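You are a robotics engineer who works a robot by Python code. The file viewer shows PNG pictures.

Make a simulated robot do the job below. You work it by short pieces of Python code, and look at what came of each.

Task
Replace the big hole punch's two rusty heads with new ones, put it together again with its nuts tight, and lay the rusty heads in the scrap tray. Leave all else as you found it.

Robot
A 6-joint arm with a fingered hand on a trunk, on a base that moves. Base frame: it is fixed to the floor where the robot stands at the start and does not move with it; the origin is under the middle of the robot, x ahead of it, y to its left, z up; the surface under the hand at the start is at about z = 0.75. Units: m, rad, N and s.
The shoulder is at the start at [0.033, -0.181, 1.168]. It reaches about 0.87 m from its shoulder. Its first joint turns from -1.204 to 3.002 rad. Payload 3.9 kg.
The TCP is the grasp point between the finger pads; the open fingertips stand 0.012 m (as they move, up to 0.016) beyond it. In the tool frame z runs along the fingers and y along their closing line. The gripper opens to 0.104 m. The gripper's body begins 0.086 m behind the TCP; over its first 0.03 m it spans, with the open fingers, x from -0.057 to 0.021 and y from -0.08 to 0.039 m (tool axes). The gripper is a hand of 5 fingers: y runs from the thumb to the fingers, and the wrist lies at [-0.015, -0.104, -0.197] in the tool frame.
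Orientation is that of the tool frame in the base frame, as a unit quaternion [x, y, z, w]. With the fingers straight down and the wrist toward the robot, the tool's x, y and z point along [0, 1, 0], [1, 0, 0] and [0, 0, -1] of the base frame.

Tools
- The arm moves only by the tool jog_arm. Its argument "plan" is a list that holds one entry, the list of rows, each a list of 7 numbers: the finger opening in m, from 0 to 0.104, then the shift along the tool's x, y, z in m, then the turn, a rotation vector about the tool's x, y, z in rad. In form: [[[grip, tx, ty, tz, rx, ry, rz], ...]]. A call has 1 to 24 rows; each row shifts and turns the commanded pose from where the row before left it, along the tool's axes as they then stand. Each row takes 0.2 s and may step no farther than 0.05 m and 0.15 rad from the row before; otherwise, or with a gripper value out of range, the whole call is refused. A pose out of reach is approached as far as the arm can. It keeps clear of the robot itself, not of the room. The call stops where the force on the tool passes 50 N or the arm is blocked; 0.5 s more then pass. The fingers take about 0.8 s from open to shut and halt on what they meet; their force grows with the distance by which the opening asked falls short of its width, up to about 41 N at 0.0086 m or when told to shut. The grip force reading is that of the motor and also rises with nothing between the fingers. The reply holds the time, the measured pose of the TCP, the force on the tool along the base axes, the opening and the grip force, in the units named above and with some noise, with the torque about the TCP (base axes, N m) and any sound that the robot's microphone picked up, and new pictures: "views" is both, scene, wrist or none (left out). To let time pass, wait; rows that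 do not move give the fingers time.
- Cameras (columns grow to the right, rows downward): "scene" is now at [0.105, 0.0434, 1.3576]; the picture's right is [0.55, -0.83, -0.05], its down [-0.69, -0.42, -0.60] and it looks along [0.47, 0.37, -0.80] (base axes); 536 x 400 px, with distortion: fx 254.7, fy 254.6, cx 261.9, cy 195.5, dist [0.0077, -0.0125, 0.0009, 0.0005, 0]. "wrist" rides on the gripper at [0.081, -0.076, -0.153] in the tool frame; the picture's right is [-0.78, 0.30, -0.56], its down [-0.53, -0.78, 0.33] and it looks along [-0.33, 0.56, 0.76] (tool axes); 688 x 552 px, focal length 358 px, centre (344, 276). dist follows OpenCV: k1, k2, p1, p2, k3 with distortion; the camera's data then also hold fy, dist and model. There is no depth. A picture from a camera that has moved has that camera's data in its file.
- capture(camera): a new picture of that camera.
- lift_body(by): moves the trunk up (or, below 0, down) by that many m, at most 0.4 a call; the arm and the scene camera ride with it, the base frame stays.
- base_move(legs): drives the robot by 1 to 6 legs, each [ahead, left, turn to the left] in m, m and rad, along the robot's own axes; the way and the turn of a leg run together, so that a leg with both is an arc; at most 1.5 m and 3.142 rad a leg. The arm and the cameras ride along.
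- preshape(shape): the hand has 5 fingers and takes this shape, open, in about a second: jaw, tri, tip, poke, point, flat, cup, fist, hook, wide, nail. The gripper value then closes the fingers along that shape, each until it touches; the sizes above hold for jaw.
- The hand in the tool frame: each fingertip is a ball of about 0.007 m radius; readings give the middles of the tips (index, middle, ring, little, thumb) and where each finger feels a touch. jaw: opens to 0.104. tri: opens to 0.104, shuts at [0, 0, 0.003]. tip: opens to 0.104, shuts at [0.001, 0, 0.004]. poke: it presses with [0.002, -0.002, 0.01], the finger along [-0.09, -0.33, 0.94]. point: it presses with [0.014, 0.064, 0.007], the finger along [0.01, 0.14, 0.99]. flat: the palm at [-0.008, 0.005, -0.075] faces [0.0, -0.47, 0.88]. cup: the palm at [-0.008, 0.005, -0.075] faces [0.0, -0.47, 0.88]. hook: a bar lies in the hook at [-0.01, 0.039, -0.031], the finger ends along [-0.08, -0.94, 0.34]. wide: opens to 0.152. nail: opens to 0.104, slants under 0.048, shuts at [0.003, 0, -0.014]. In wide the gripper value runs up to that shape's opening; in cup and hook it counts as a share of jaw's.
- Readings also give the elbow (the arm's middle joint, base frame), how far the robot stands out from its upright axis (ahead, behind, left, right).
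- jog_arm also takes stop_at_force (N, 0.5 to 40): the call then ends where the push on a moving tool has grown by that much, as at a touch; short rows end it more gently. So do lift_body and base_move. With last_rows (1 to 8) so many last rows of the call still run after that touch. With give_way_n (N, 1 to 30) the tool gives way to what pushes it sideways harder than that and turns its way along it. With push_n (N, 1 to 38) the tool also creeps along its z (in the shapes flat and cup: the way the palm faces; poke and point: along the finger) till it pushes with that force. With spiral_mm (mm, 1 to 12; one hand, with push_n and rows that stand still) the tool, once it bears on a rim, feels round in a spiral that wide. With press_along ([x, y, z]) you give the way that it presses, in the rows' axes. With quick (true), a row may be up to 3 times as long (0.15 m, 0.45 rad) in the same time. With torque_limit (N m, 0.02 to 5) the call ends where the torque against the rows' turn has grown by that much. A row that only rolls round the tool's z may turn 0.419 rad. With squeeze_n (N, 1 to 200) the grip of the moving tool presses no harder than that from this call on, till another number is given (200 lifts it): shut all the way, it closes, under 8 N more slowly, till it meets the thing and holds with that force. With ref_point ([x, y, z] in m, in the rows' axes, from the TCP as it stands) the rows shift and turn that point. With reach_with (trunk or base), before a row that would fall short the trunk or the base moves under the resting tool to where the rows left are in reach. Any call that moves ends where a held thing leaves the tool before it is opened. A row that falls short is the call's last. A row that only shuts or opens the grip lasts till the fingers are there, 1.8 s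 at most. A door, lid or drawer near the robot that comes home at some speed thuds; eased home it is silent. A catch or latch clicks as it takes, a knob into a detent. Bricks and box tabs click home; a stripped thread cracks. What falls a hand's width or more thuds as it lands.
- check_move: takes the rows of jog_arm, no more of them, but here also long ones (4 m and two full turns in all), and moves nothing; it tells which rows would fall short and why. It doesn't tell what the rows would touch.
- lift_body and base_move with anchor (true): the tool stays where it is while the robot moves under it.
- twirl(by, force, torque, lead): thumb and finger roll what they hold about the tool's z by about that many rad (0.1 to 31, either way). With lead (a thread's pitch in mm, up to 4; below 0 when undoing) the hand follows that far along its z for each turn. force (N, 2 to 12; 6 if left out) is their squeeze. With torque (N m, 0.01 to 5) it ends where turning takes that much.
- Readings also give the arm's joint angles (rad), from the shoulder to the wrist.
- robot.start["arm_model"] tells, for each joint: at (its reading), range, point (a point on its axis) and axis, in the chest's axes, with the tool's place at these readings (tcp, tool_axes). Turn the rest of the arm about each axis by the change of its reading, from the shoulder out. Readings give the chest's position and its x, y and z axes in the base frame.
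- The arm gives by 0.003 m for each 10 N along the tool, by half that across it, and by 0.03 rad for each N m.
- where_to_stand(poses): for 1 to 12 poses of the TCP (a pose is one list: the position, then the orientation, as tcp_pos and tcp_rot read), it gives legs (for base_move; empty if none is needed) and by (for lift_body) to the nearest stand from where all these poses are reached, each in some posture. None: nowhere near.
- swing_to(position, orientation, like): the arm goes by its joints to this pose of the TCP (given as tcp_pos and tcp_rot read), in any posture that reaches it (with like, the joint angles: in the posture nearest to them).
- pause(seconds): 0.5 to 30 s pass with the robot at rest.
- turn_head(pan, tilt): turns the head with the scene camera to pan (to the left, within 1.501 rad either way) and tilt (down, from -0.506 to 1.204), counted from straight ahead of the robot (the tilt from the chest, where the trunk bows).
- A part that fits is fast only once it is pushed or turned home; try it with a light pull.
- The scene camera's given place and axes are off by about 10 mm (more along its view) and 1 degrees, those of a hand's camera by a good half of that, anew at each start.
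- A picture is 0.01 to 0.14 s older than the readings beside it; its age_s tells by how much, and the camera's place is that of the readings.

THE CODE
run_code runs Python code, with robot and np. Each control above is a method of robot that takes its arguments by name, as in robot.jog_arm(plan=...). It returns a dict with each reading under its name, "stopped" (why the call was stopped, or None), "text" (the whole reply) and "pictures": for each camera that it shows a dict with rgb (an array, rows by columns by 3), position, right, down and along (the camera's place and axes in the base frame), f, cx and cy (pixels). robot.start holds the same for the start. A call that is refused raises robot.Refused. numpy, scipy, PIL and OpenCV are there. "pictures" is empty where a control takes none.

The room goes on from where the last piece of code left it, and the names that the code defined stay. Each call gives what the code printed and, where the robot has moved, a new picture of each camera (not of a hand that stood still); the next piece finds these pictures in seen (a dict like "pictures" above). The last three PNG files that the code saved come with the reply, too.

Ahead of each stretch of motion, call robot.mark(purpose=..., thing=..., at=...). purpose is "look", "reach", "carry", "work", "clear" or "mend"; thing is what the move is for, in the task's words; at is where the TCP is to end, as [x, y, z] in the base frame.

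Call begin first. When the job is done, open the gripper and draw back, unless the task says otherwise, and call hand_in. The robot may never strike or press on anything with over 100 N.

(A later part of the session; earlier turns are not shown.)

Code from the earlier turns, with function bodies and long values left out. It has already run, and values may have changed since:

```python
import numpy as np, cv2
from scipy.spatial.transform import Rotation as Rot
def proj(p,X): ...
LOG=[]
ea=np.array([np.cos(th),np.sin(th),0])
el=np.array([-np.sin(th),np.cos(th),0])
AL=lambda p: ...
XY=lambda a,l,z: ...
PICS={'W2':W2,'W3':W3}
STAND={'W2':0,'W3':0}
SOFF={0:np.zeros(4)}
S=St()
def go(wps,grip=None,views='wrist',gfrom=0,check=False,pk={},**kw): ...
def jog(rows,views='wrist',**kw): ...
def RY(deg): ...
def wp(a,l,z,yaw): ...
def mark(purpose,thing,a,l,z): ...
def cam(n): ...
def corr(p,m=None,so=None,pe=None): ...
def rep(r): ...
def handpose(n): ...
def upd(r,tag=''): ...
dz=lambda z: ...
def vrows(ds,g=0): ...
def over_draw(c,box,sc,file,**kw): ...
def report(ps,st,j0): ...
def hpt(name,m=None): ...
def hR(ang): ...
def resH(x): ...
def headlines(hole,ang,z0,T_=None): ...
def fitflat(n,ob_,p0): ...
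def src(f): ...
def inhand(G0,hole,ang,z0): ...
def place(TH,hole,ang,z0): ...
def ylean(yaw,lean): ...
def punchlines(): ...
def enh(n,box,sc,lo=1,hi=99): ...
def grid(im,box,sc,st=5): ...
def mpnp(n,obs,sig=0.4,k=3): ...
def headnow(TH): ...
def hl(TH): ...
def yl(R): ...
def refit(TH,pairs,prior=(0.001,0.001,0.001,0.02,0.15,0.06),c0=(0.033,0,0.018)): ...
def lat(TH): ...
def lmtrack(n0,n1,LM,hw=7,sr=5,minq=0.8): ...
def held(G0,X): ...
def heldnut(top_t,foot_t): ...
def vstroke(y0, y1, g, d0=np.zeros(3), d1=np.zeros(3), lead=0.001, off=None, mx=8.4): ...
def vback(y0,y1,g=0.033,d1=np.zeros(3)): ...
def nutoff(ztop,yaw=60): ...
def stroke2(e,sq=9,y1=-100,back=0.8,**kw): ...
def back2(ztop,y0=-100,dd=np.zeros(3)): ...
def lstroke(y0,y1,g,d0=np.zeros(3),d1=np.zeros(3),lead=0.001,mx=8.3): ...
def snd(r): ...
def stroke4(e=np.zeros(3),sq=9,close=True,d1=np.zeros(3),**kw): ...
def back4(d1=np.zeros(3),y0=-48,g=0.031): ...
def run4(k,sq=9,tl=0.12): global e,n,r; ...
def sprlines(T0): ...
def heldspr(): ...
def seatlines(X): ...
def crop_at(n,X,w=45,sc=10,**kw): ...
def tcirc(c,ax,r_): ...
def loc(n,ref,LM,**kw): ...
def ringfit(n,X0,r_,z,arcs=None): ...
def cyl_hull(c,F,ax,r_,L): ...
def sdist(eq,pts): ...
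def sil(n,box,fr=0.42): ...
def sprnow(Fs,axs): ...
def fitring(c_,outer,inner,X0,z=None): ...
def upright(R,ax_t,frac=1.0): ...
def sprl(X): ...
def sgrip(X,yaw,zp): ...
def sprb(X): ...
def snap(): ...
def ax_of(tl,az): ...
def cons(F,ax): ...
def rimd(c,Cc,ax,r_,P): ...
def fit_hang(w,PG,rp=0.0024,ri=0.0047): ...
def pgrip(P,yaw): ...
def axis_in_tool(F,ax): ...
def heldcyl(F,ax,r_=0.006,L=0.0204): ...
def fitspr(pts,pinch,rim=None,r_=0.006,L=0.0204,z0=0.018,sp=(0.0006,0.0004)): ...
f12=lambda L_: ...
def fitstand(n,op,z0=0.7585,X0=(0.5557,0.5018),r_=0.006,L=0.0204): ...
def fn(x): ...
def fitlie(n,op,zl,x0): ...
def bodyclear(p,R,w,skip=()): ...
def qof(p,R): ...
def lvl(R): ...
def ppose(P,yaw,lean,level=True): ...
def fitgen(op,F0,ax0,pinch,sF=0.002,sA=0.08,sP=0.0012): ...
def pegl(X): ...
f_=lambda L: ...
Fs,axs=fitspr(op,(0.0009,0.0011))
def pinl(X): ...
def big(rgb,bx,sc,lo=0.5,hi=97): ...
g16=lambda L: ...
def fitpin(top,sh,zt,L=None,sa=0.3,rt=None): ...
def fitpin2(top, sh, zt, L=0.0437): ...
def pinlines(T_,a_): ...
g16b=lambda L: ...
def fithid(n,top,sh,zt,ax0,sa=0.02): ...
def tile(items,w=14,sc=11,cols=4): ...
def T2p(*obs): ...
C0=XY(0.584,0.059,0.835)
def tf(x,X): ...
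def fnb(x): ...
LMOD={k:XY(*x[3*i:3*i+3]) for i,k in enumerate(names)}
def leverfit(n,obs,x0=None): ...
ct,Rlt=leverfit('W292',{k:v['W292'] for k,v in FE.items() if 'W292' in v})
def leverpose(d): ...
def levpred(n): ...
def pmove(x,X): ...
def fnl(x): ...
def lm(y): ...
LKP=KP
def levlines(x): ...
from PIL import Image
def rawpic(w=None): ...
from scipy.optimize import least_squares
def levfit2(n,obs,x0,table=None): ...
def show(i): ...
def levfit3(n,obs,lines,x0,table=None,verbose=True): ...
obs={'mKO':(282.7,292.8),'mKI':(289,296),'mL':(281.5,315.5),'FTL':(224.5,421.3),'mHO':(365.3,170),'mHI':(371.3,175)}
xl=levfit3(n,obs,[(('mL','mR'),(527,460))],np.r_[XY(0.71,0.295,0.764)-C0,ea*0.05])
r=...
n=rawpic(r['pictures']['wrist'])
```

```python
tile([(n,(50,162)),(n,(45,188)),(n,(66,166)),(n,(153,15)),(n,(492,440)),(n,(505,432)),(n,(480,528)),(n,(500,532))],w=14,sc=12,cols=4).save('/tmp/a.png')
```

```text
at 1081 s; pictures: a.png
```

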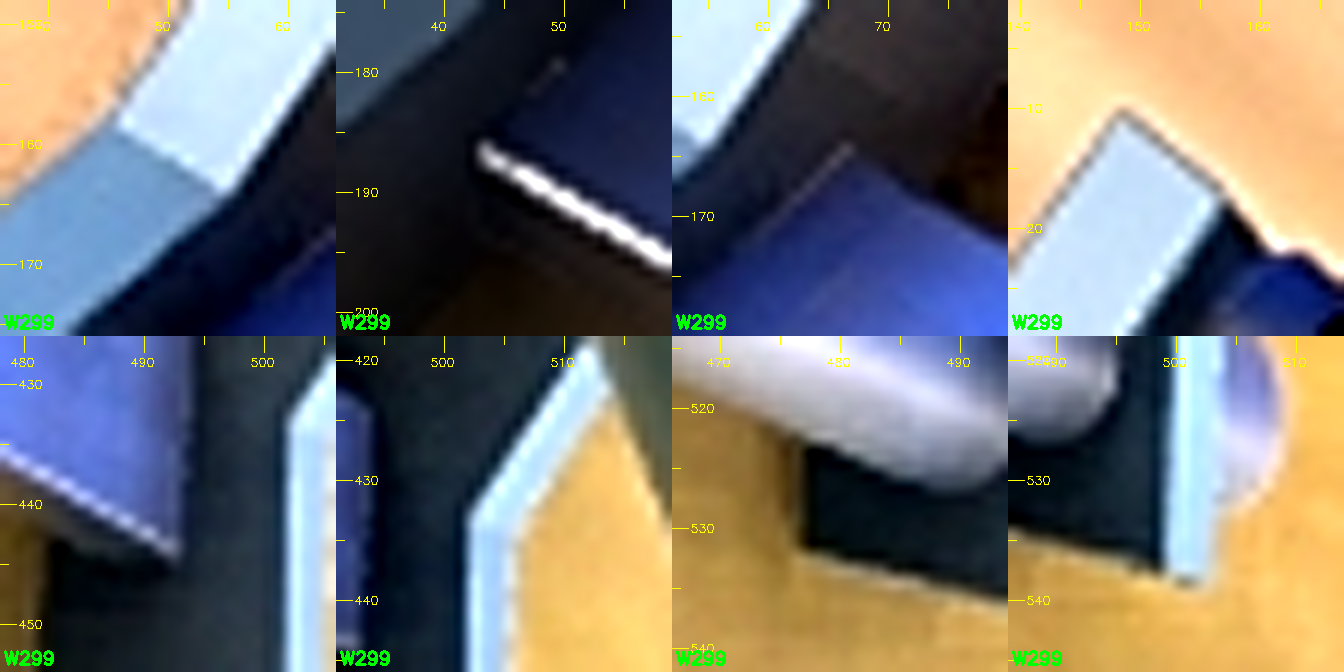

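```python
def lmodel(y):
    zt,zb,hw,ka,fa,ha,hz,tk,za,aa,ax_l=y
    li=0.14185;lc=0.06005
    u_=np.array([ha-ka,hz-zt]);u_/=np.linalg.norm(u_);nr=np.array([u_[1],-u_[0]]);an=np.arctan2(u_[1],u_[0]);w_=zt-zb
    M_={}
    for sd,sg in (('L',1),('R',-1)):
        for io,l_ in (('i',lc+sg*li),('o',lc+sg*(li+tk))):
            for k,(a_,z_) in {'KT':(ka,zt),'KB':(ka+w_*np.tan(an/2),zb),'FT':(fa,zt),'FB':(fa,zb),'HT':(ha,hz),'HB':(ha+nr[0]*w_,hz+nr[1]*w_)}.items(): M_[k+sd+io]=XY(a_,l_,z_)
        M_['BF'+sd]=XY(0.584-hw,lc+sg*li,0.837);M_['BB'+sd]=XY(0.584+hw,lc+sg*li,0.837);M_['BU'+sd]=XY(0.584-hw,lc+sg*li,0.829)
        M_['AE'+sd]=XY(aa,lc+sg*ax_l,za);M_['AI'+sd]=XY(aa,lc+sg*li,za)
    return M_
OB={'W299':{'KTLo':(45.5,158.3),'KTLi':(55,164),'BFL':(43,186.3),'BBL':(67,164.2),'HTLo':(148.5,10),'HTLi':(157,17.7),'BFR':(493,444.3),'KTRi':(502,433),'KTRo':(506,435),'FBRi':(477,531.8),'FTRi':(499.2,537.8),'FTRo':(502.6,538.8)},
'W298':{'KTLo':(282.7,292.8),'KTLi':(289,296),'BFL':(281.5,315.5),'BBL':(292.7,293.8),'FTLo':(224.5,421.3),'FTLi':(233,425),'FBLo':(212,421.8),'HTLo':(365.3,170),'HTLi':(371.3,175),'HBLo':(356.5,169),'AEL':(205.7,389.5)}}
tile([('W295',(526,117)),('W295',(491,104)),('W295',(367,233)),('W295',(411,252)),('W295',(403,456)),('W295',(340,449)),('W295',(443,484)),('W295',(452,416))],w=14,sc=12,cols=4).save('/tmp/a.png')
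tile([('W296',(495,123)),('W296',(471,119)),('W296',(348,243)),('W296',(378,252)),('W296',(332,416)),('W296',(290,410)),('W296',(532,474)),('W296',(296,367))],w=18,sc=10,cols=4).save('/tmp/b.png')
```

```text
at 1081 s; pictures: a.png, b.png
```

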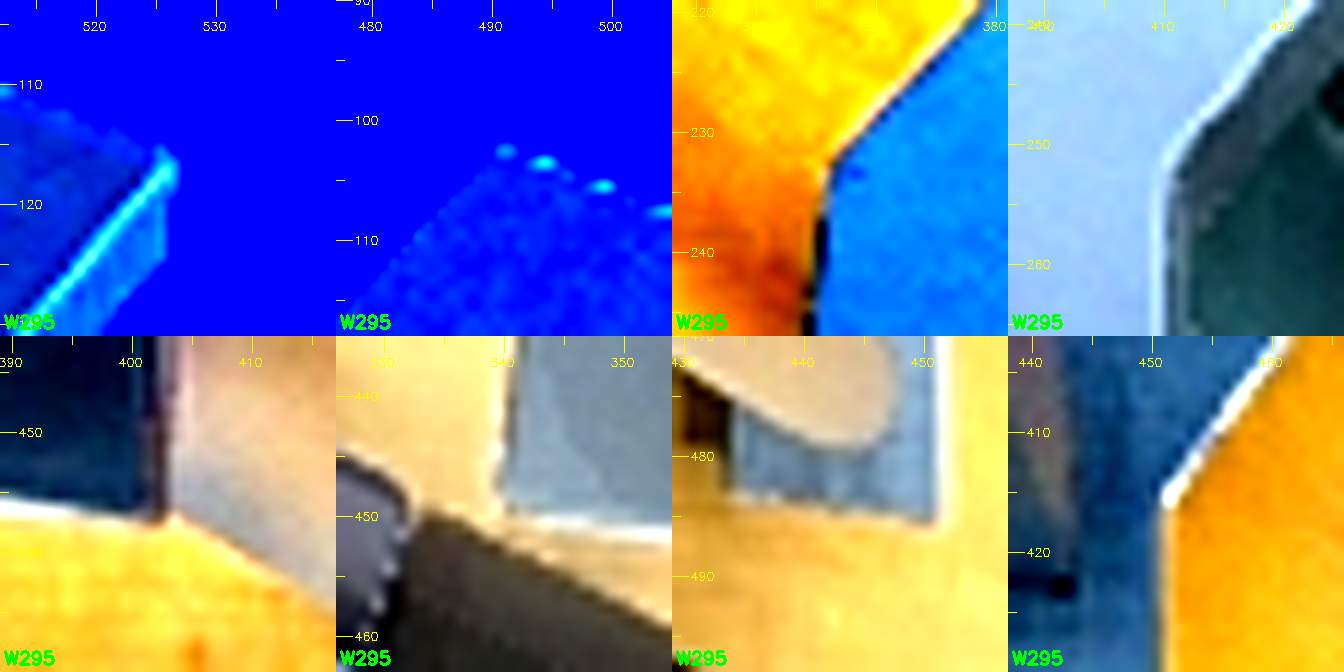

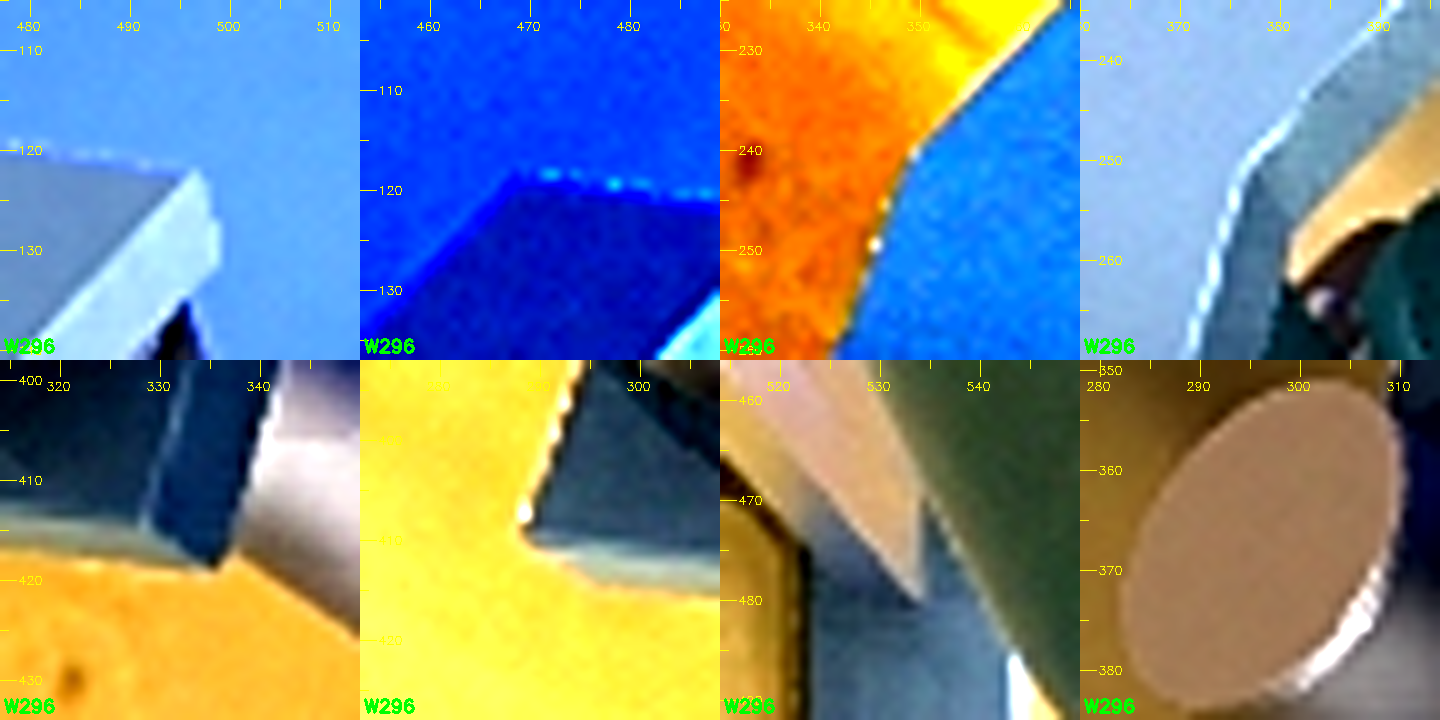

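```python
OB['W295']={'HTLo':(526.5,116.3),'HBLo':(490.8,102.3),'KTLo':(410.8,251.2),'FTLo':(401.8,457),'FBLo':(339.8,450),'FBRi':(433.8,483),'FTRi':(451,485.6),'KTRi':(450.7,415.8),'AEL':(363,407.5)}
OB['W296']={'HTLo':(496.5,121.7),'HBLo':(469.5,118),'KTLo':(376.5,251.2),'KTLi':(381,257.7),'FTLo':(328.7,414.3),'FTLi':(335.7,419),'FBLo':(288,409.7),'BFR':(534.3,480.2),'AEL':(296.3,367.3)}
y0_=np.array([0.844,0.828,0.007,0.584,0.5245,0.6415,0.8826,0.0035,0.8362,0.5335,0.1554])
def bfun(v):
    M_=lmodel(v[:11]);out=[]
    for n_,xs_ in (('W295',v[11:17]),('W296',v[17:23]),('W298',v[23:29]),('W299',v[23:29])):
        c_=corr(PICS[n_],so=SOFF.get(STAND[n_]),pe=v[29:35] if n_=='W298' else None)
        ks=list(OB[n_]);out.append(((proj(c_,np.array([tf(xs_,M_[k]) for k in ks]))-np.array([OB[n_][k] for k in ks]))/0.4).ravel())
    out+=[v[29:32]/0.0006,v[32:35]/0.002,(v[:11]-y0_)/0.003]
    return np.concatenate(out)
v0=np.r_[y0_,XY(0.688,0.02,0.845)-C0,ea*0.64+el*0.08+dz(0.12),XY(0.724,0.18,0.81)-C0,ea*0.36,XY(0.709,0.297,0.764)-C0,ea*0.05,np.zeros(6)]
sb2=least_squares(bfun,v0,x_scale=0.001,loss='soft_l1')
sd_=np.sqrt(np.diag(np.linalg.inv(sb2.jac.T@sb2.jac)))
for k,a_,b_,s__ in zip('zt zb hw ka fa ha hz tk za aa ax_l'.split(),sb2.x,y0_,sd_): print(k,round(a_,4),b_,round(s__*1000,2))
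print(np.round(sb2.fun*0.4,1))
xl=sb2.x[23:29];LM2=lmodel(sb2.x[:11])
print(AL(C0+xl[:3]),np.degrees(AL(xl[3:])),sd_[23:29]*1000)
for k in ('BFL','BFR','BUL','BUR','FBLo','FBRo','KBLo','KBRo'): print(k,AL(tf(xl,LM2[k])))
print('bar centre top',AL(tf(xl,XY(0.584,0.06005,0.837))), 'hand',AL(handpose('W299')[0]),AL(S.p))
```

```text
zt 0.8437 0.844 0.29
zb 0.8284 0.828 0.35
hw 0.0069 0.007 0.15
ka 0.5847 0.584 0.2
fa 0.5255 0.5245 0.22
ha 0.6418 0.6415 0.43
hz 0.884 0.8826 0.36
tk 0.0037 0.0035 0.1
za 0.8358 0.8362 0.36
aa 0.5344 0.5335 0.23
ax_l 0.1555 0.1554 0.2
[ 2.8 -2.5 -0.5  2.3 -0.1 -0.  -0.7  0.2  0.6 -0.3 -0.1  0.1  0.3  0.  -0.4 -0.1  0.1  0.1  1.5 -0.2 -2.1  3.7 -0.2 -0.1  0.2 -0.2 -0.4 -0.1  0.1  0.2  0.4
  0.   0.  -0.1 -0.2 -0.1  0.2  0.5  0.5  1.3 -4.3 -1.  -4.9 -2.8 -0.2 -0.2 -0.  -0.2  0.2  0.3  0.5 -0.   0.4 -0.1 -1.6  3.8  0.2 -0.  -0.  -0.   0.7  0.4
 -0.8 -0.3 -0.   0.2 -0.3  0.   0.4 -0.2  0.1  0.1  0.4 -0.2 -0.2 -0.1 -0.3  0.1 -0.2 -0.4  0.4  0.3  0.3 -0.3 -0.7  0.1  0.1 -0.2 -0.   0.  -0.   0.1  0.1
  0.   0.2  0.  -0.1  0.1  0. ]
[0.7111 0.2974 0.7626] [1.3572 0.4743 0.8481] [0.1648 0.2582 0.3092 2.8096 4.0007 1.3498]
BFL [0.7021 0.4401 0.768 ]
BFR [0.7063 0.1565 0.7613]
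BUL [0.702  0.4403 0.76  ]
BUR [0.7062 0.1567 0.7533]
FBLo [0.6504 0.4433 0.7599]
FBRo [0.6547 0.1523 0.753 ]
KBLo [0.7145 0.4442 0.7594]
KBRo [0.7188 0.1532 0.7525]
bar centre top [0.7111 0.2984 0.7646] hand [0.708  0.2967 0.7802] [0.708  0.2967 0.7802]
at 1081 s; pictures: none, as the robot has not moved
```

```python
for n_,ks in (('W298',['BFL','BBL','HBLo']),('W295',['HBLo']),('W296',['HBLo'])):
    for k in ks: OB[n_].pop(k,None)
sb2=least_squares(bfun,sb2.x,x_scale=0.001,loss='soft_l1')
print(sb2.x[:11].round(4));print(np.round(sb2.fun*0.4,1))
xl=sb2.x[23:29];LM2=lmodel(sb2.x[:11])
print(AL(C0+xl[:3]),np.degrees(AL(xl[3:])))
for k in ('BFL','BFR','FBLo','FBRo','KBLo','KBRo'): print(k,AL(tf(xl,LM2[k])))
from scipy.ndimage import map_coordinates
import matplotlib;matplotlib.use('Agg');import matplotlib.pyplot as plt
fig,axs=plt.subplots(2,2,figsize=(14,10))
for ax_,(n_,t0,t1) in zip(axs.ravel(),[('W299',0.05,0.2),('W299',0.25,0.38),('W299',0.45,0.52),('W298',0.02,0.09)]):
    c_=corr(PICS[n_],so=SOFF.get(STAND[n_]),pe=sb2.x[29:35] if n_=='W298' else None)
    ds=np.linspace(-0.004,0.016,81);prof=[]
    for d_ in ds:
        P_=np.array([tf(xl,LM2['BFL']*(1-t)+LM2['BFR']*t-dz(d_)) for t in np.linspace(t0,t1,40)]);uv=proj(c_,P_)
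        prof.append([map_coordinates(PICS[n_]['rgb'][:,:,j].astype(float),[uv[:,1],uv[:,0]],order=1).mean() for j in range(3)])
    for j,col in enumerate('rgb'): ax_.plot(ds*1000,np.array(prof)[:,j],col)
    ax_.set_title(n_+str((t0,t1)));ax_.grid()
plt.savefig('/tmp/a.png');plt.close()
```

```text
[0.8441 0.8285 0.0069 0.5845 0.5253 0.6411 0.8839 0.0036 0.8361 0.5341 0.1553]
[ 0.1 -0.4 -0.2  0.8 -0.2  0.1  0.3 -0.4 -0.2  0.1  0.5  0.  -0.4  0.   0.1  0.1 -0.   0.8  0.  -0.2  0.2 -0.5 -0.1  0.   0.2  0.1 -0.   0.1  0.1 -0.1 -0.2
 -0.1  0.2 -0.1  0.3  0.6 -0.1 -0.1 -0.2 -0.2 -0.1  0.2  0.2  0.2 -0.2 -0.1  0.2 -0.1 -0.1 -0.   0.3  0.2 -0.8 -0.2  0.1  0.1 -0.1  0.2  0.2 -0.2 -0.2 -0.2
  0.7  0.1 -0.1 -0.  -0.6 -0.   0.1 -0.3  0.4  0.3  0.  -1.  -0.2 -0.  -0.  -0.3  0.   0.1 -0.   0.1  0.1 -0.1  0.2  0.  -0.   0.1 -0. ]
[0.711  0.2971 0.7628] [1.6684 0.3085 0.9993]
BFL [0.7017 0.4397 0.769 ]
BFR [0.7066 0.1562 0.7607]
FBLo [0.6497 0.4426 0.7609]
FBRo [0.6547 0.1519 0.7524]
KBLo [0.7138 0.4437 0.7605]
KBRo [0.7189 0.1531 0.7521]
Traceback (most recent call last):
  File "code392", line 9, in <module>
    import matplotlib;matplotlib.use('Agg');import matplotlib.pyplot as plt
    ^^^^^^^^^^^^^^^^^
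ModuleNotFoundError: No module named 'matplotlib'
at 1081 s; pictures: none, as the robot has not moved
```

```python
for (n_,t0,t1) in [('W299',0.05,0.2),('W299',0.25,0.38),('W299',0.45,0.52),('W298',0.03,0.09)]:
    c_=corr(PICS[n_],so=SOFF.get(STAND[n_]),pe=sb2.x[29:35] if n_=='W298' else None)
    ds=np.arange(-0.003,0.0161,0.001);prof=[]
    for d_ in ds:
        P_=np.array([tf(xl,LM2['BFL']*(1-t)+LM2['BFR']*t-dz(d_)) for t in np.linspace(t0,t1,40)]);uv=proj(c_,P_)
        prof.append([map_coordinates(PICS[n_]['rgb'][:,:,j].astype(float),[uv[:,1],uv[:,0]],order=1).mean() for j in range(3)])
    print(n_,t0,t1);print(np.round(ds*1000).astype(int));print(np.array(prof).T.round().astype(int))
over_draw(cam('W299'),(230,280,370,420),9,'/tmp/a.png',lines=[])
```

```text
W299 0.05 0.2
[-3 -2 -1  0  1  2  3  4  5  6  7  8  9 10 11 12 13 14 15 16]
[[ 55  55 128 213 104  70  74  71  69  73  79  80  82  83  86  89  93  96  99 101]
 [ 71  67 133 210  96  59  61  59  56  60  64  65  66  67  70  72  75  78  80  82]
 [131 118 165 220  97  52  52  49  45  47  49  49  50  51  53  55  58  60  62  64]]
W299 0.25 0.38
[-3 -2 -1  0  1  2  3  4  5  6  7  8  9 10 11 12 13 14 15 16]
[[ 45  48  97 147  80  58  60  58  59  70  79  81  82  84  86  88  91  93  96  99]
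 [ 61  60 103 146  74  49  50  48  47  58  65  66  66  68  69  71  73  76  78  80]
 [113 106 137 164  78  45  41  38  36  44  50  49  49  50  52  53  55  57  59  61]]
W299 0.45 0.52
[-3 -2 -1  0  1  2  3  4  5  6  7  8  9 10 11 12 13 14 15 16]
[[ 41  50 105 136  78  52  53  54  53  47  43  43  43  43  43  43  44  44  45  46]
 [ 45  52 104 133  71  44  44  45  44  38  34  34  34  34  34  34  35  35  36  36]
 [ 65  69 116 136  67  34  30  29  28  23  19  18  18  18  18  18  18  19  19  20]]
W298 0.03 0.09
[-3 -2 -1  0  1  2  3  4  5  6  7  8  9 10 11 12 13 14 15 16]
[[ 38  38  80 139  80  53  55  55  54  49  45  46  47  48  48  49  51  54  56  57]
 [ 45  43  81 136  74  45  46  46  45  40  35  36  37  37  38  39  41  43  44  45]
 [ 63  58  92 141  74  42  41  40  38  31  26  26  26  27  28  28  30  32  33  34]]
at 1081 s; pictures: a.png
```

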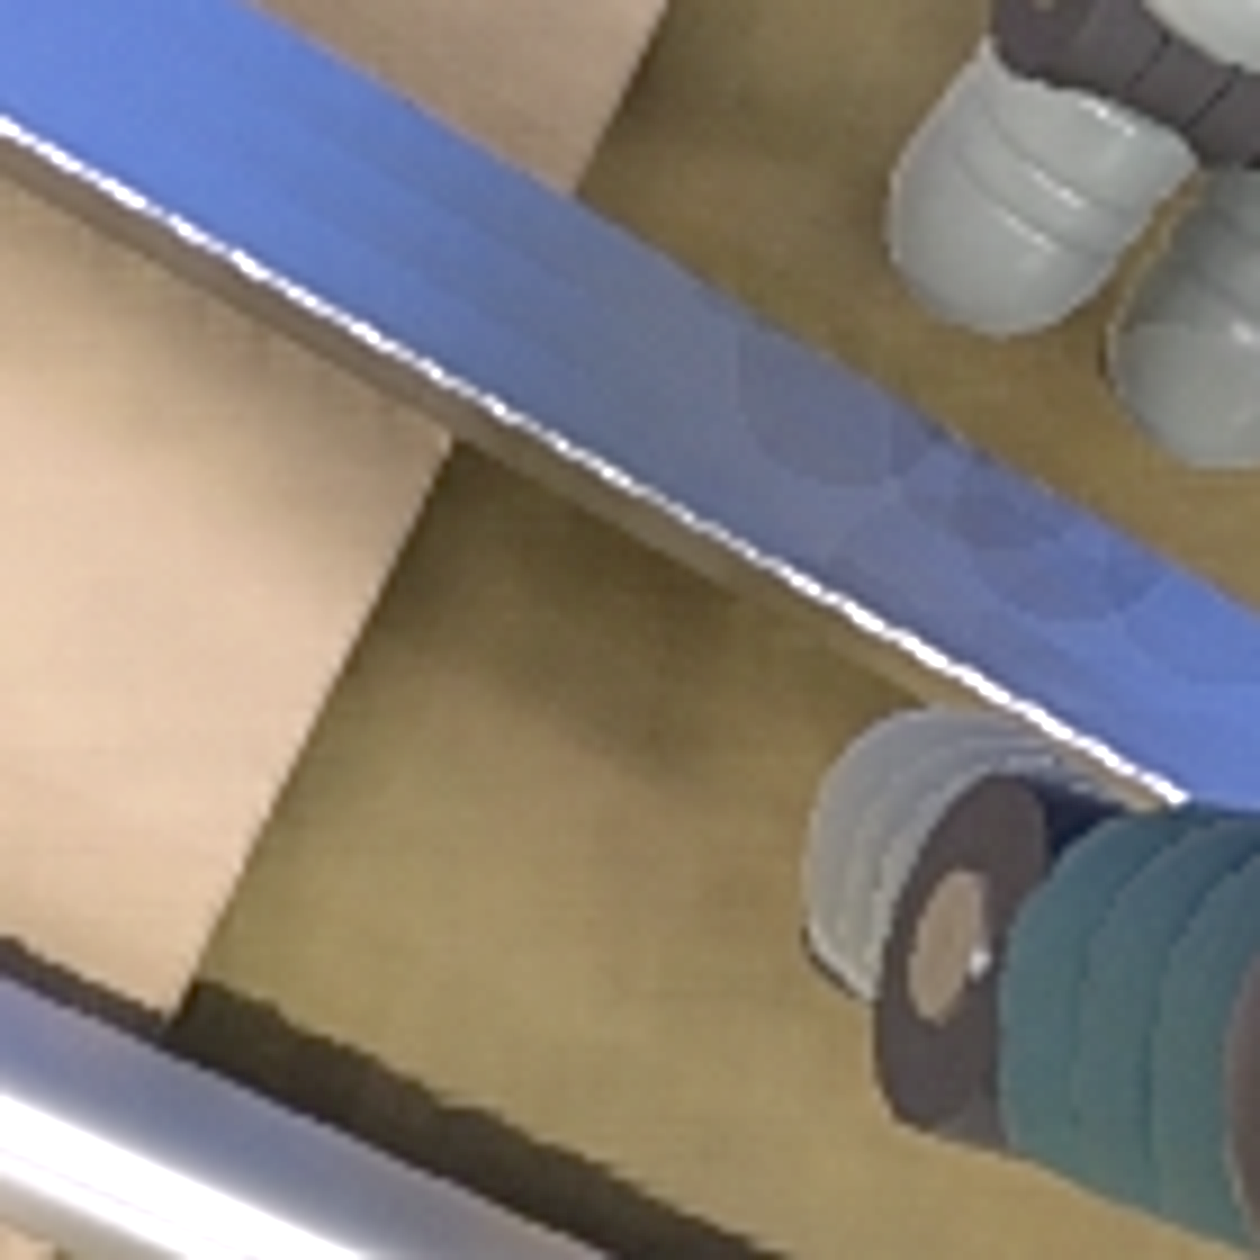

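```python
Rg_=Rot.from_rotvec(ea*np.radians(1.8)+el*np.radians(0.2)+dz(np.radians(1.0))).as_matrix()@RY(0)
print(AL(Rg_[:,2]))
mark('mend','lever',0.7098,0.2981,0.7635)
r=go([(XY(0.7098,0.2981,0.7637),Rg_)],grip=0.022,views='wrist',pk=dict(step=0.006,rstep=0.02,rad=0.01,start=0.6,end=0.3),stop_at_force=4)
n=rawpic(r['pictures']['wrist']);print(n,r['fingertips'],AL(S.p))
def lpred(n,x_,ks): return {k:proj(cam(n),tf(x_,LM2[k]))[0] for k in ks}
KS_=['KTLo','KTLi','BFL','BBL','BFR','KTRi','FBRi','FTRi']
pr_=lpred(n,xl,KS_);print(pr_)
tile([(n,pr_[k]) for k in KS_],w=12,sc=14,cols=4).save('/tmp/a.png')
```

```text
[-0.0038  0.0314 -0.9995]
t 1082.7 stop None | al [0.7097 0.2979 0.7621] d [-0.1  0.3  0.1] yaw 0.8 tilt [-0.001  0.025] F [-0.6  0.5 -0.7] T [-0.01  0.02 -0.03] w 0.0226 gf 0.0 q [0.794, 0.138, 0.0, 0.744, 0.052, -0.855, 0.119]
W300 [[0.0082, 0.0179, 0.0034], [-0.0083, 0.0186, 0.0039], [-0.025, -0.0068, -0.056], [-0.0355, -0.0084, -0.062], [-0.001, -0.0188, 0.003]] [0.7095 0.2979 0.7623]
{'KTLo': array([ 45.6534, 135.3235]), 'KTLi': array([ 56.2676, 141.9313]), 'BFL': array([ 42.3231, 165.9342]), 'BBL': array([ 69.5691, 143.8508]), 'BFR': array([523.1053, 451.2589]), 'KTRi': array([533.9301, 439.295 ]), 'FBRi': array([508.0977, 547.0986]), 'FTRi': array([534.6135, 554.1474])}
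at 1083 s; pictures: scene, wrist, a.png
```

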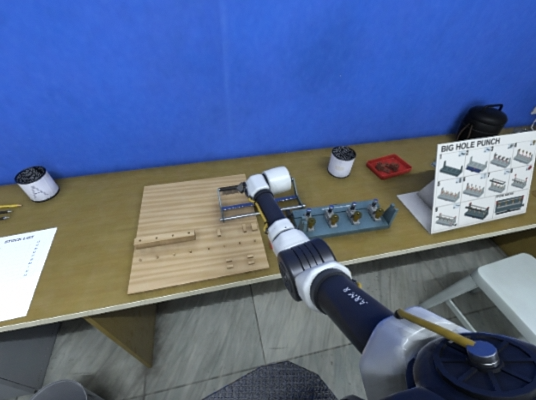

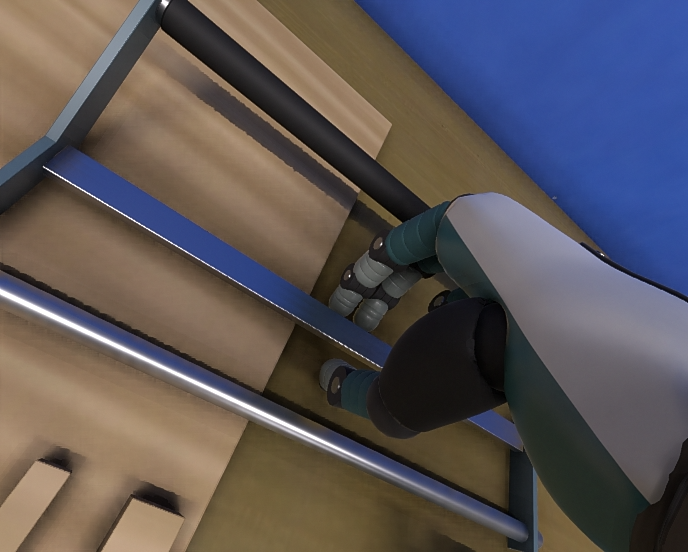

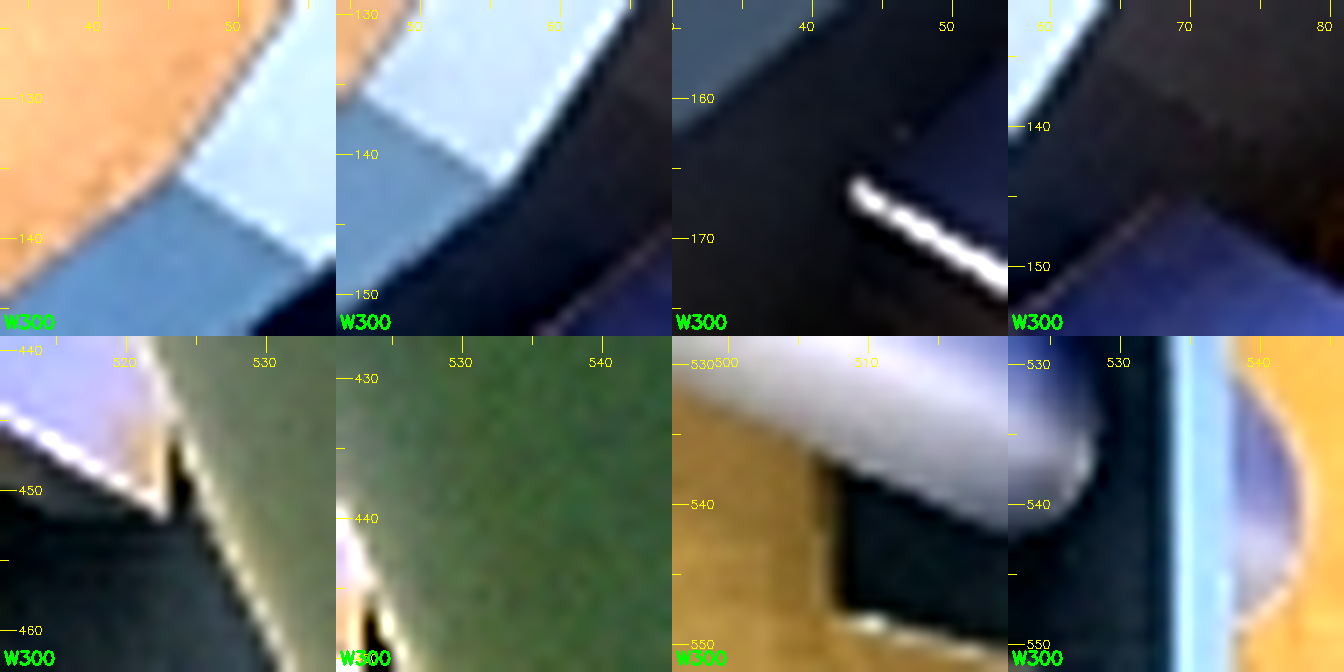

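```python
r=jog([[0.022,0,0,-0.0013,0,0,0]],views='wrist')
n=rawpic(r['pictures']['wrist']);print(n,r['fingertips'],AL(S.p))
def intool(n,x_):
    p_,R_=handpose(n);return np.round(R_.T@(tf(x_,XY(0.584,0.06005,0.837))-p_)*1000,1)
print(intool(n,xl))
```

```text
t 1083.4 stop None | al [0.7103 0.2966 0.7642] d [-0.1  0.8 -1. ] yaw 0.7 tilt [0.    0.024] F [-0.3 -0.1 -0.1] T [0.02 0.   0.  ] w 0.0226 gf 0.1 q [0.794, 0.14, 0.0, 0.75, 0.052, -0.86, 0.119]
W301 [[0.0082, 0.0179, 0.0034], [-0.0083, 0.0186, 0.0039], [-0.025, -0.0068, -0.056], [-0.0355, -0.0084, -0.062], [-0.001, -0.0188, 0.003]] [0.7101 0.2969 0.764 ]
[ 1.1  0.9 -0.7]
at 1083 s; pictures: scene, wrist
```

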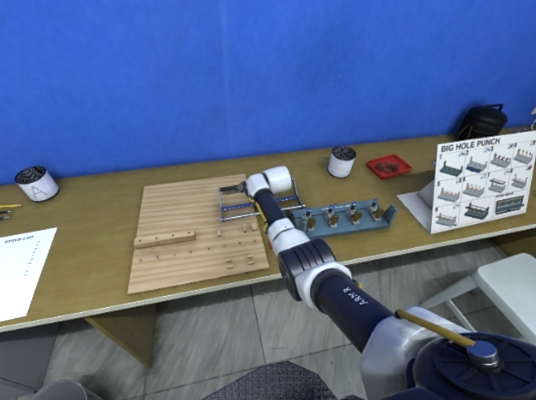

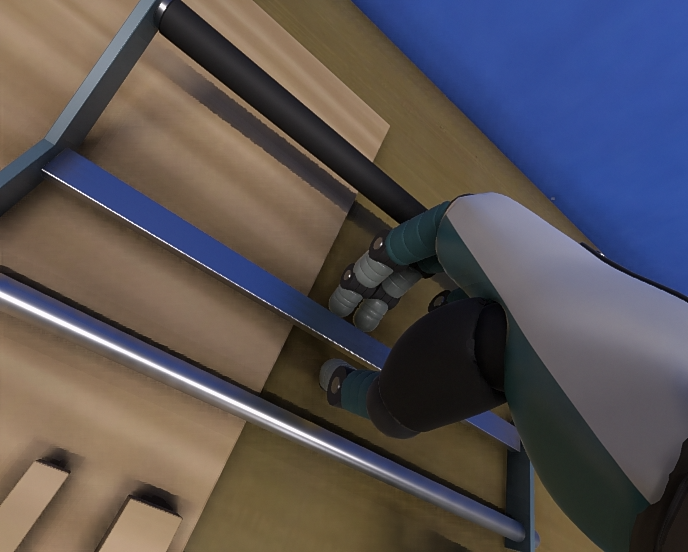

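```python
r=jog([[0,0,0,0,0,0,0]]*2,views='wrist',squeeze_n=20)
n=rawpic(r['pictures']['wrist']);print(n,r['fingertips'],AL(S.p))
print(intool(n,xl))
pr_=lpred(n,xl,KS_);print(pr_)
tile([(n,pr_[k]) for k in KS_],w=12,sc=14,cols=4).save('/tmp/a.png')
ims=[np.array(Image.fromarray(PICS[m]['rgb'][220:440,280:460]).resize((540,660),Image.LANCZOS)) for m in [k for k in PICS if PICS[k].get('r') is LOG[28][1]][:1]+[k for k in PICS if PICS[k].get('r') is LOG[315][1]][:1]+[n]]
Image.fromarray(np.clip((np.hstack(ims)/255.)**0.7*350,0,255).astype(np.uint8)).save('/tmp/b.png')
```

```text
t 1085.1 stop None | al [0.7102 0.2984 0.764 ] d [0.1 0.  1. ] yaw 0.8 tilt [0.001 0.026] F [ 1.9  1.1 -0.1] T [ 0.05 -0.04  0.02] w 0.008 gf 20.2 q [0.791, 0.138, 0.0, 0.756, 0.052, -0.862, 0.12]
   > mean force: [1.29, 0.45, 0.32]
   > touch: [[0.0077, 0.0088, 0.0049], [-0.009, 0.0081, 0.004], -, -, [-0.0003, -0.0056, 0.0029]]
W302 [[0.0078, 0.012, 0.0039], [-0.0085, 0.0123, 0.0042], [-0.0253, -0.0065, -0.0627], [-0.0365, -0.0069, -0.0682], [0.0003, -0.0105, 0.0022]] [0.7102 0.2986 0.7644]
[-0.6  0.7 -0.4]
{'KTLo': array([ 47.1116, 141.7268]), 'KTLi': array([ 57.5739, 148.1886]), 'BFL': array([ 43.763 , 171.8361]), 'BBL': array([ 70.6363, 149.7433]), 'BFR': array([520.9661, 452.9284]), 'KTRi': array([531.6888, 441.0152]), 'FBRi': array([505.9739, 548.4225]), 'FTRi': array([532.1767, 555.4247])}
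at 1085 s; pictures: scene, wrist, a.png, b.png
```

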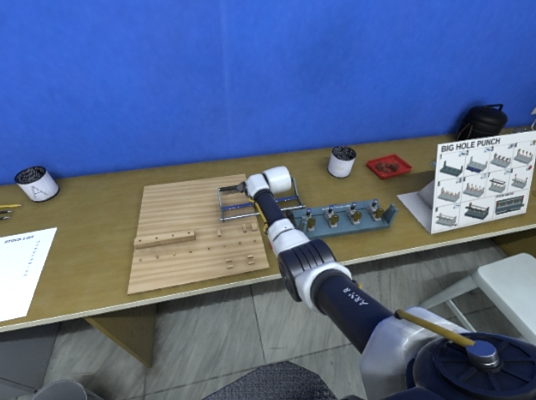

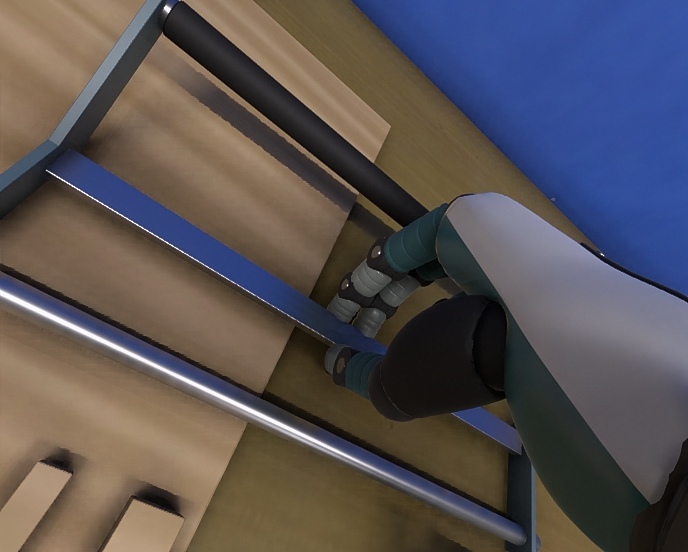

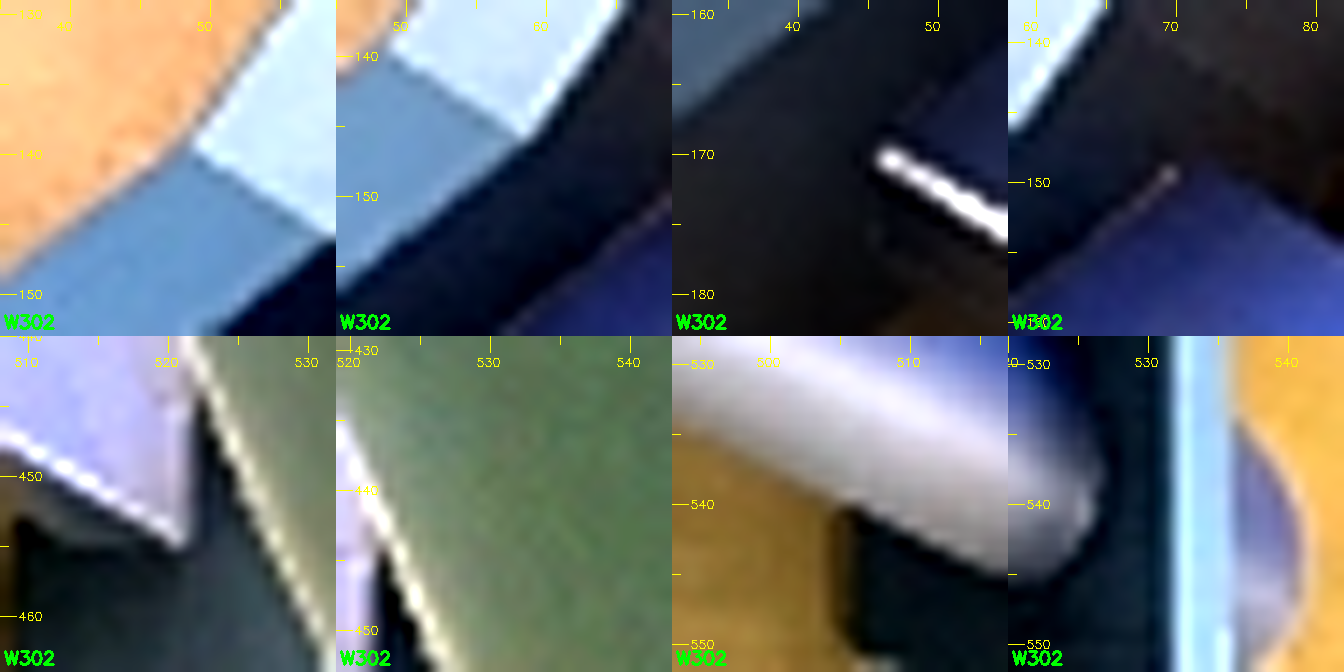

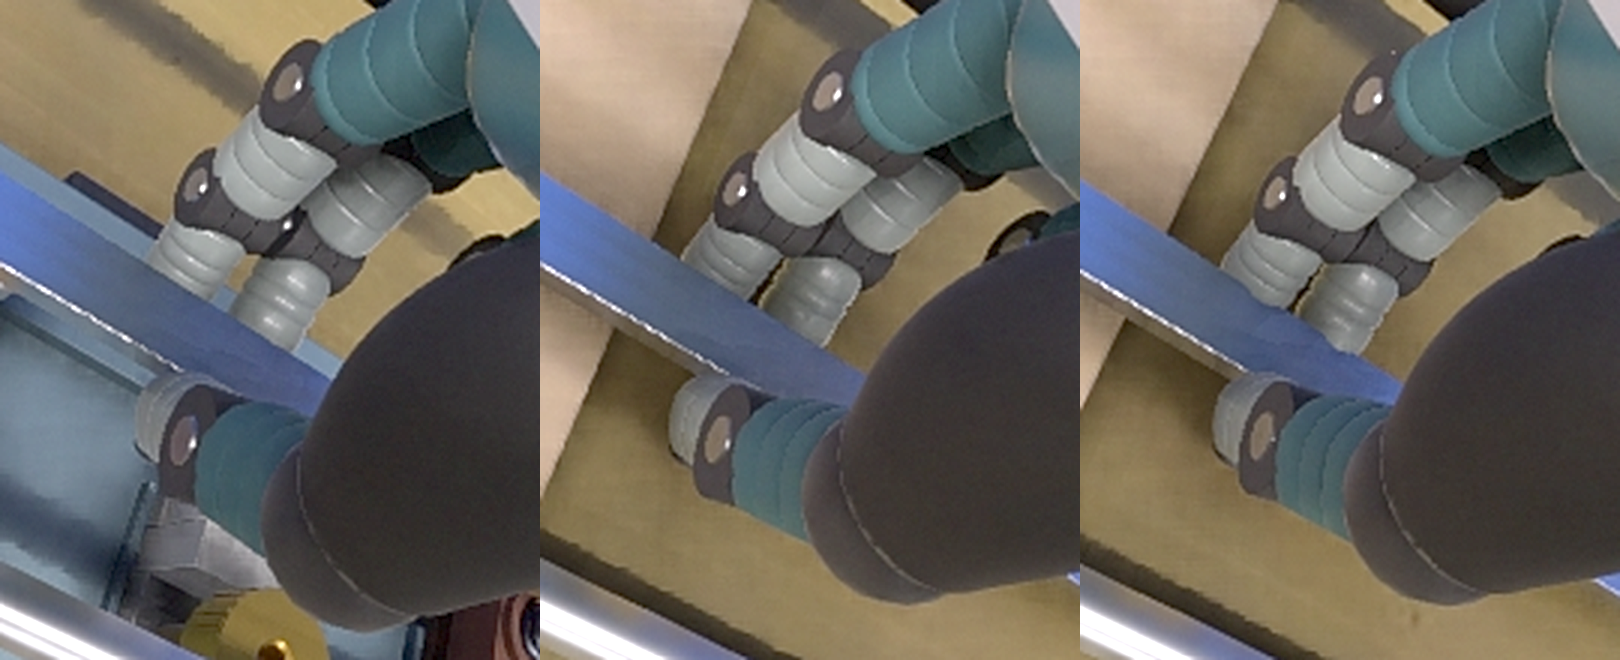

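```python
mark('carry','lever',0.710,0.298,0.777)
r=jog(vrows([0.003,0.005,0.005],g=0),views='wrist')
n1=rawpic(r['pictures']['wrist']);print(n1,r['fingertips'],AL(S.p))
r=upd(robot.pause(seconds=2.0));rep(r)
n=rawpic();print(n,r['fingertips'])
pts_=[(53,143),(45,171),(521,453),(524,538)]
tile([(n1,p_) for p_ in pts_]+[(n,p_) for p_ in pts_],w=14,sc=12,cols=4).save('/tmp/a.png')
```

```text
t 1086.2 stop None | al [0.7097 0.2984 0.7769] d [ 0.5 -0.5 -1.3] yaw 0.8 tilt [-0.003  0.035] F [ 1.1 -0.1 -5.7] T [ 0.   -0.02  0.02] w 0.0073 gf 20.1 q [0.782, 0.143, 0.0, 0.817, 0.066, -0.916, 0.119]
   > touch: [[0.0081, 0.0079, 0.0043], [-0.009, 0.0078, 0.0049], -, -, [0.0001, -0.006, 0.0032]]
W303 [[0.0078, 0.012, 0.0039], [-0.0085, 0.0123, 0.0042], [-0.0251, -0.0053, -0.0657], [-0.0361, -0.0058, -0.0695], [0.0003, -0.0105, 0.0022]] [0.71   0.2982 0.7762]
t 1088.2 stop None | al [0.709  0.2972 0.7762] d [ 1.8  1.2 -0.2] yaw 0.8 tilt [-0.004  0.035] F [-0.1  0.1 -5.7] T [ 0.04 -0.02  0.01] w 0.0069 gf 20.0 q [0.78, 0.145, 0.0, 0.819, 0.068, -0.918, 0.119]
   > mean force: [-0.01, -0.06, -6.1]
   > touch: [[0.008, 0.007, 0.0039], [-0.0094, 0.0077, 0.0049], -, -, [-0.0006, -0.0059, 0.0026]]
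W304 [[0.0078, 0.012, 0.0039], [-0.0095, 0.0125, 0.0056], [-0.0251, -0.0053, -0.0657], [-0.0361, -0.0058, -0.0695], [-0.0009, -0.0109, 0.0028]]
at 1088 s; pictures: scene, wrist, a.png
```

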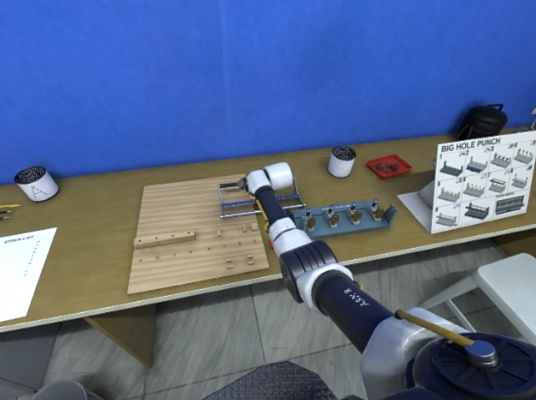

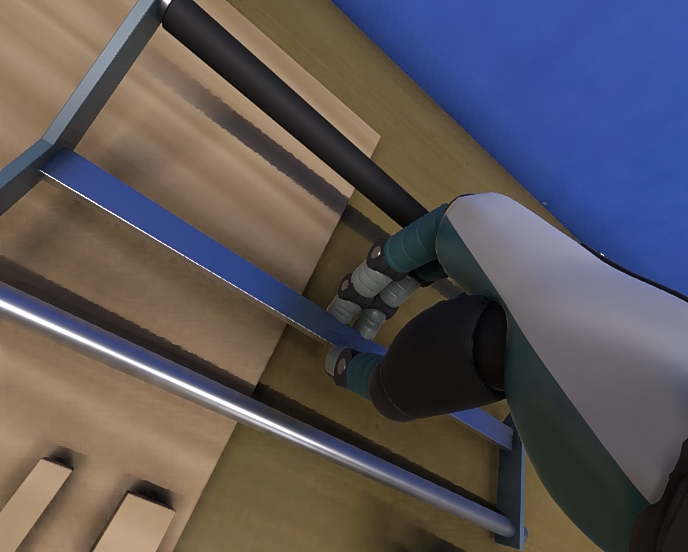

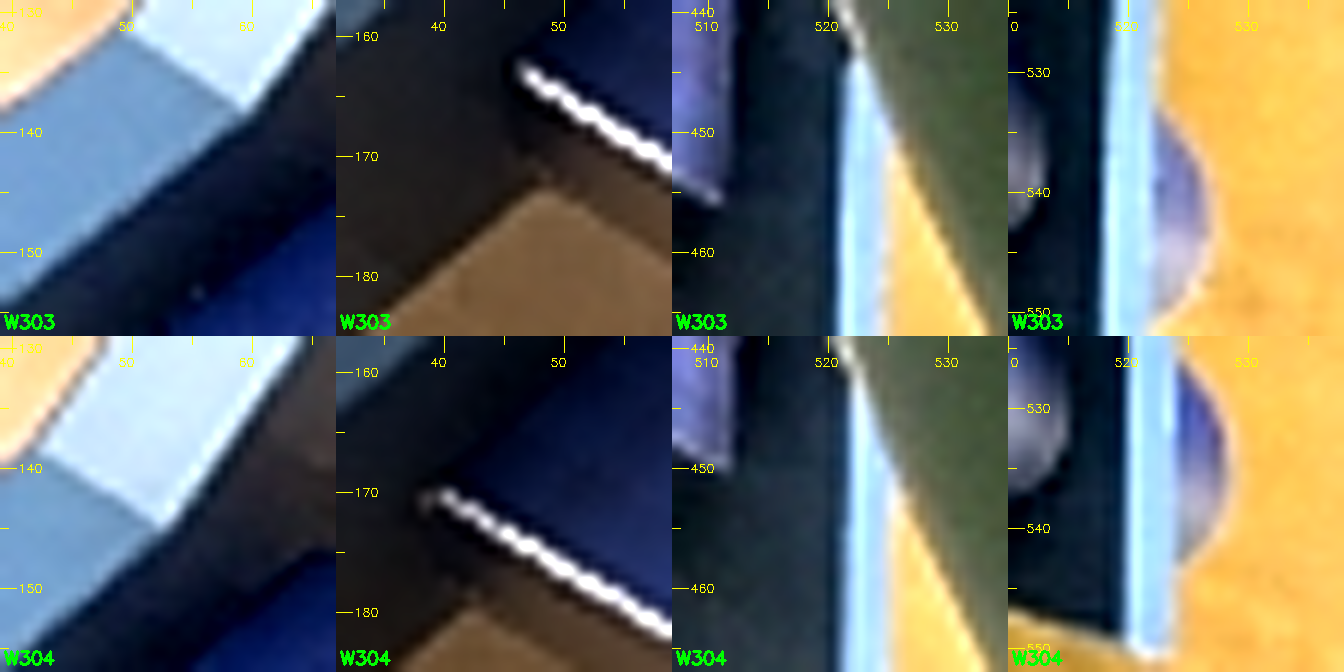

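```python
ns_=[n1,n]
for i in range(2):
    r=upd(robot.pause(seconds=0.7));rep(r);ns_.append(rawpic());print(r['fingertips'][:2],r['fingertips'][4])
pts_=[(50,140),(43,168),(511,452),(500,545),(516,540)]
tile([(m,p_) for m in ns_ for p_ in pts_],w=14,sc=10,cols=5).save('/tmp/a.png')
```

```text
t 1088.9 stop None | al [0.709  0.2972 0.7762] d [ 1.8  1.2 -0.2] yaw 0.8 tilt [-0.004  0.035] F [-0.5  0.6 -6.1] T [-0.   -0.02  0.  ] w 0.0069 gf 19.4 q [0.78, 0.145, 0.0, 0.819, 0.068, -0.918, 0.119]
   > mean force: [-0.08, -0.04, -5.95]
   > touch: [[0.009, 0.0069, 0.0036], [-0.0091, 0.0082, 0.0042], -, -, [-0.0011, -0.0059, 0.0027]]
[[0.0078, 0.012, 0.0039], [-0.0095, 0.0125, 0.0056]] [-0.0009, -0.0109, 0.0028]
t 1089.6 stop None | al [0.709  0.2972 0.7762] d [ 1.8  1.2 -0.2] yaw 0.8 tilt [-0.004  0.035] F [ 0.4 -0.1 -5.7] T [ 0.03 -0.06  0.01] w 0.0069 gf 20.0 q [0.78, 0.145, 0.0, 0.819, 0.068, -0.918, 0.119]
   > mean force: [0.07, -0.21, -6.06]
   > touch: [[0.0073, 0.0073, 0.0037], [-0.0083, 0.008, 0.0052], -, -, [-0.0012, -0.0062, 0.0031]]
[[0.0078, 0.012, 0.0039], [-0.0095, 0.0125, 0.0056]] [-0.0009, -0.0109, 0.0028]
at 1090 s; pictures: scene, wrist, a.png
```

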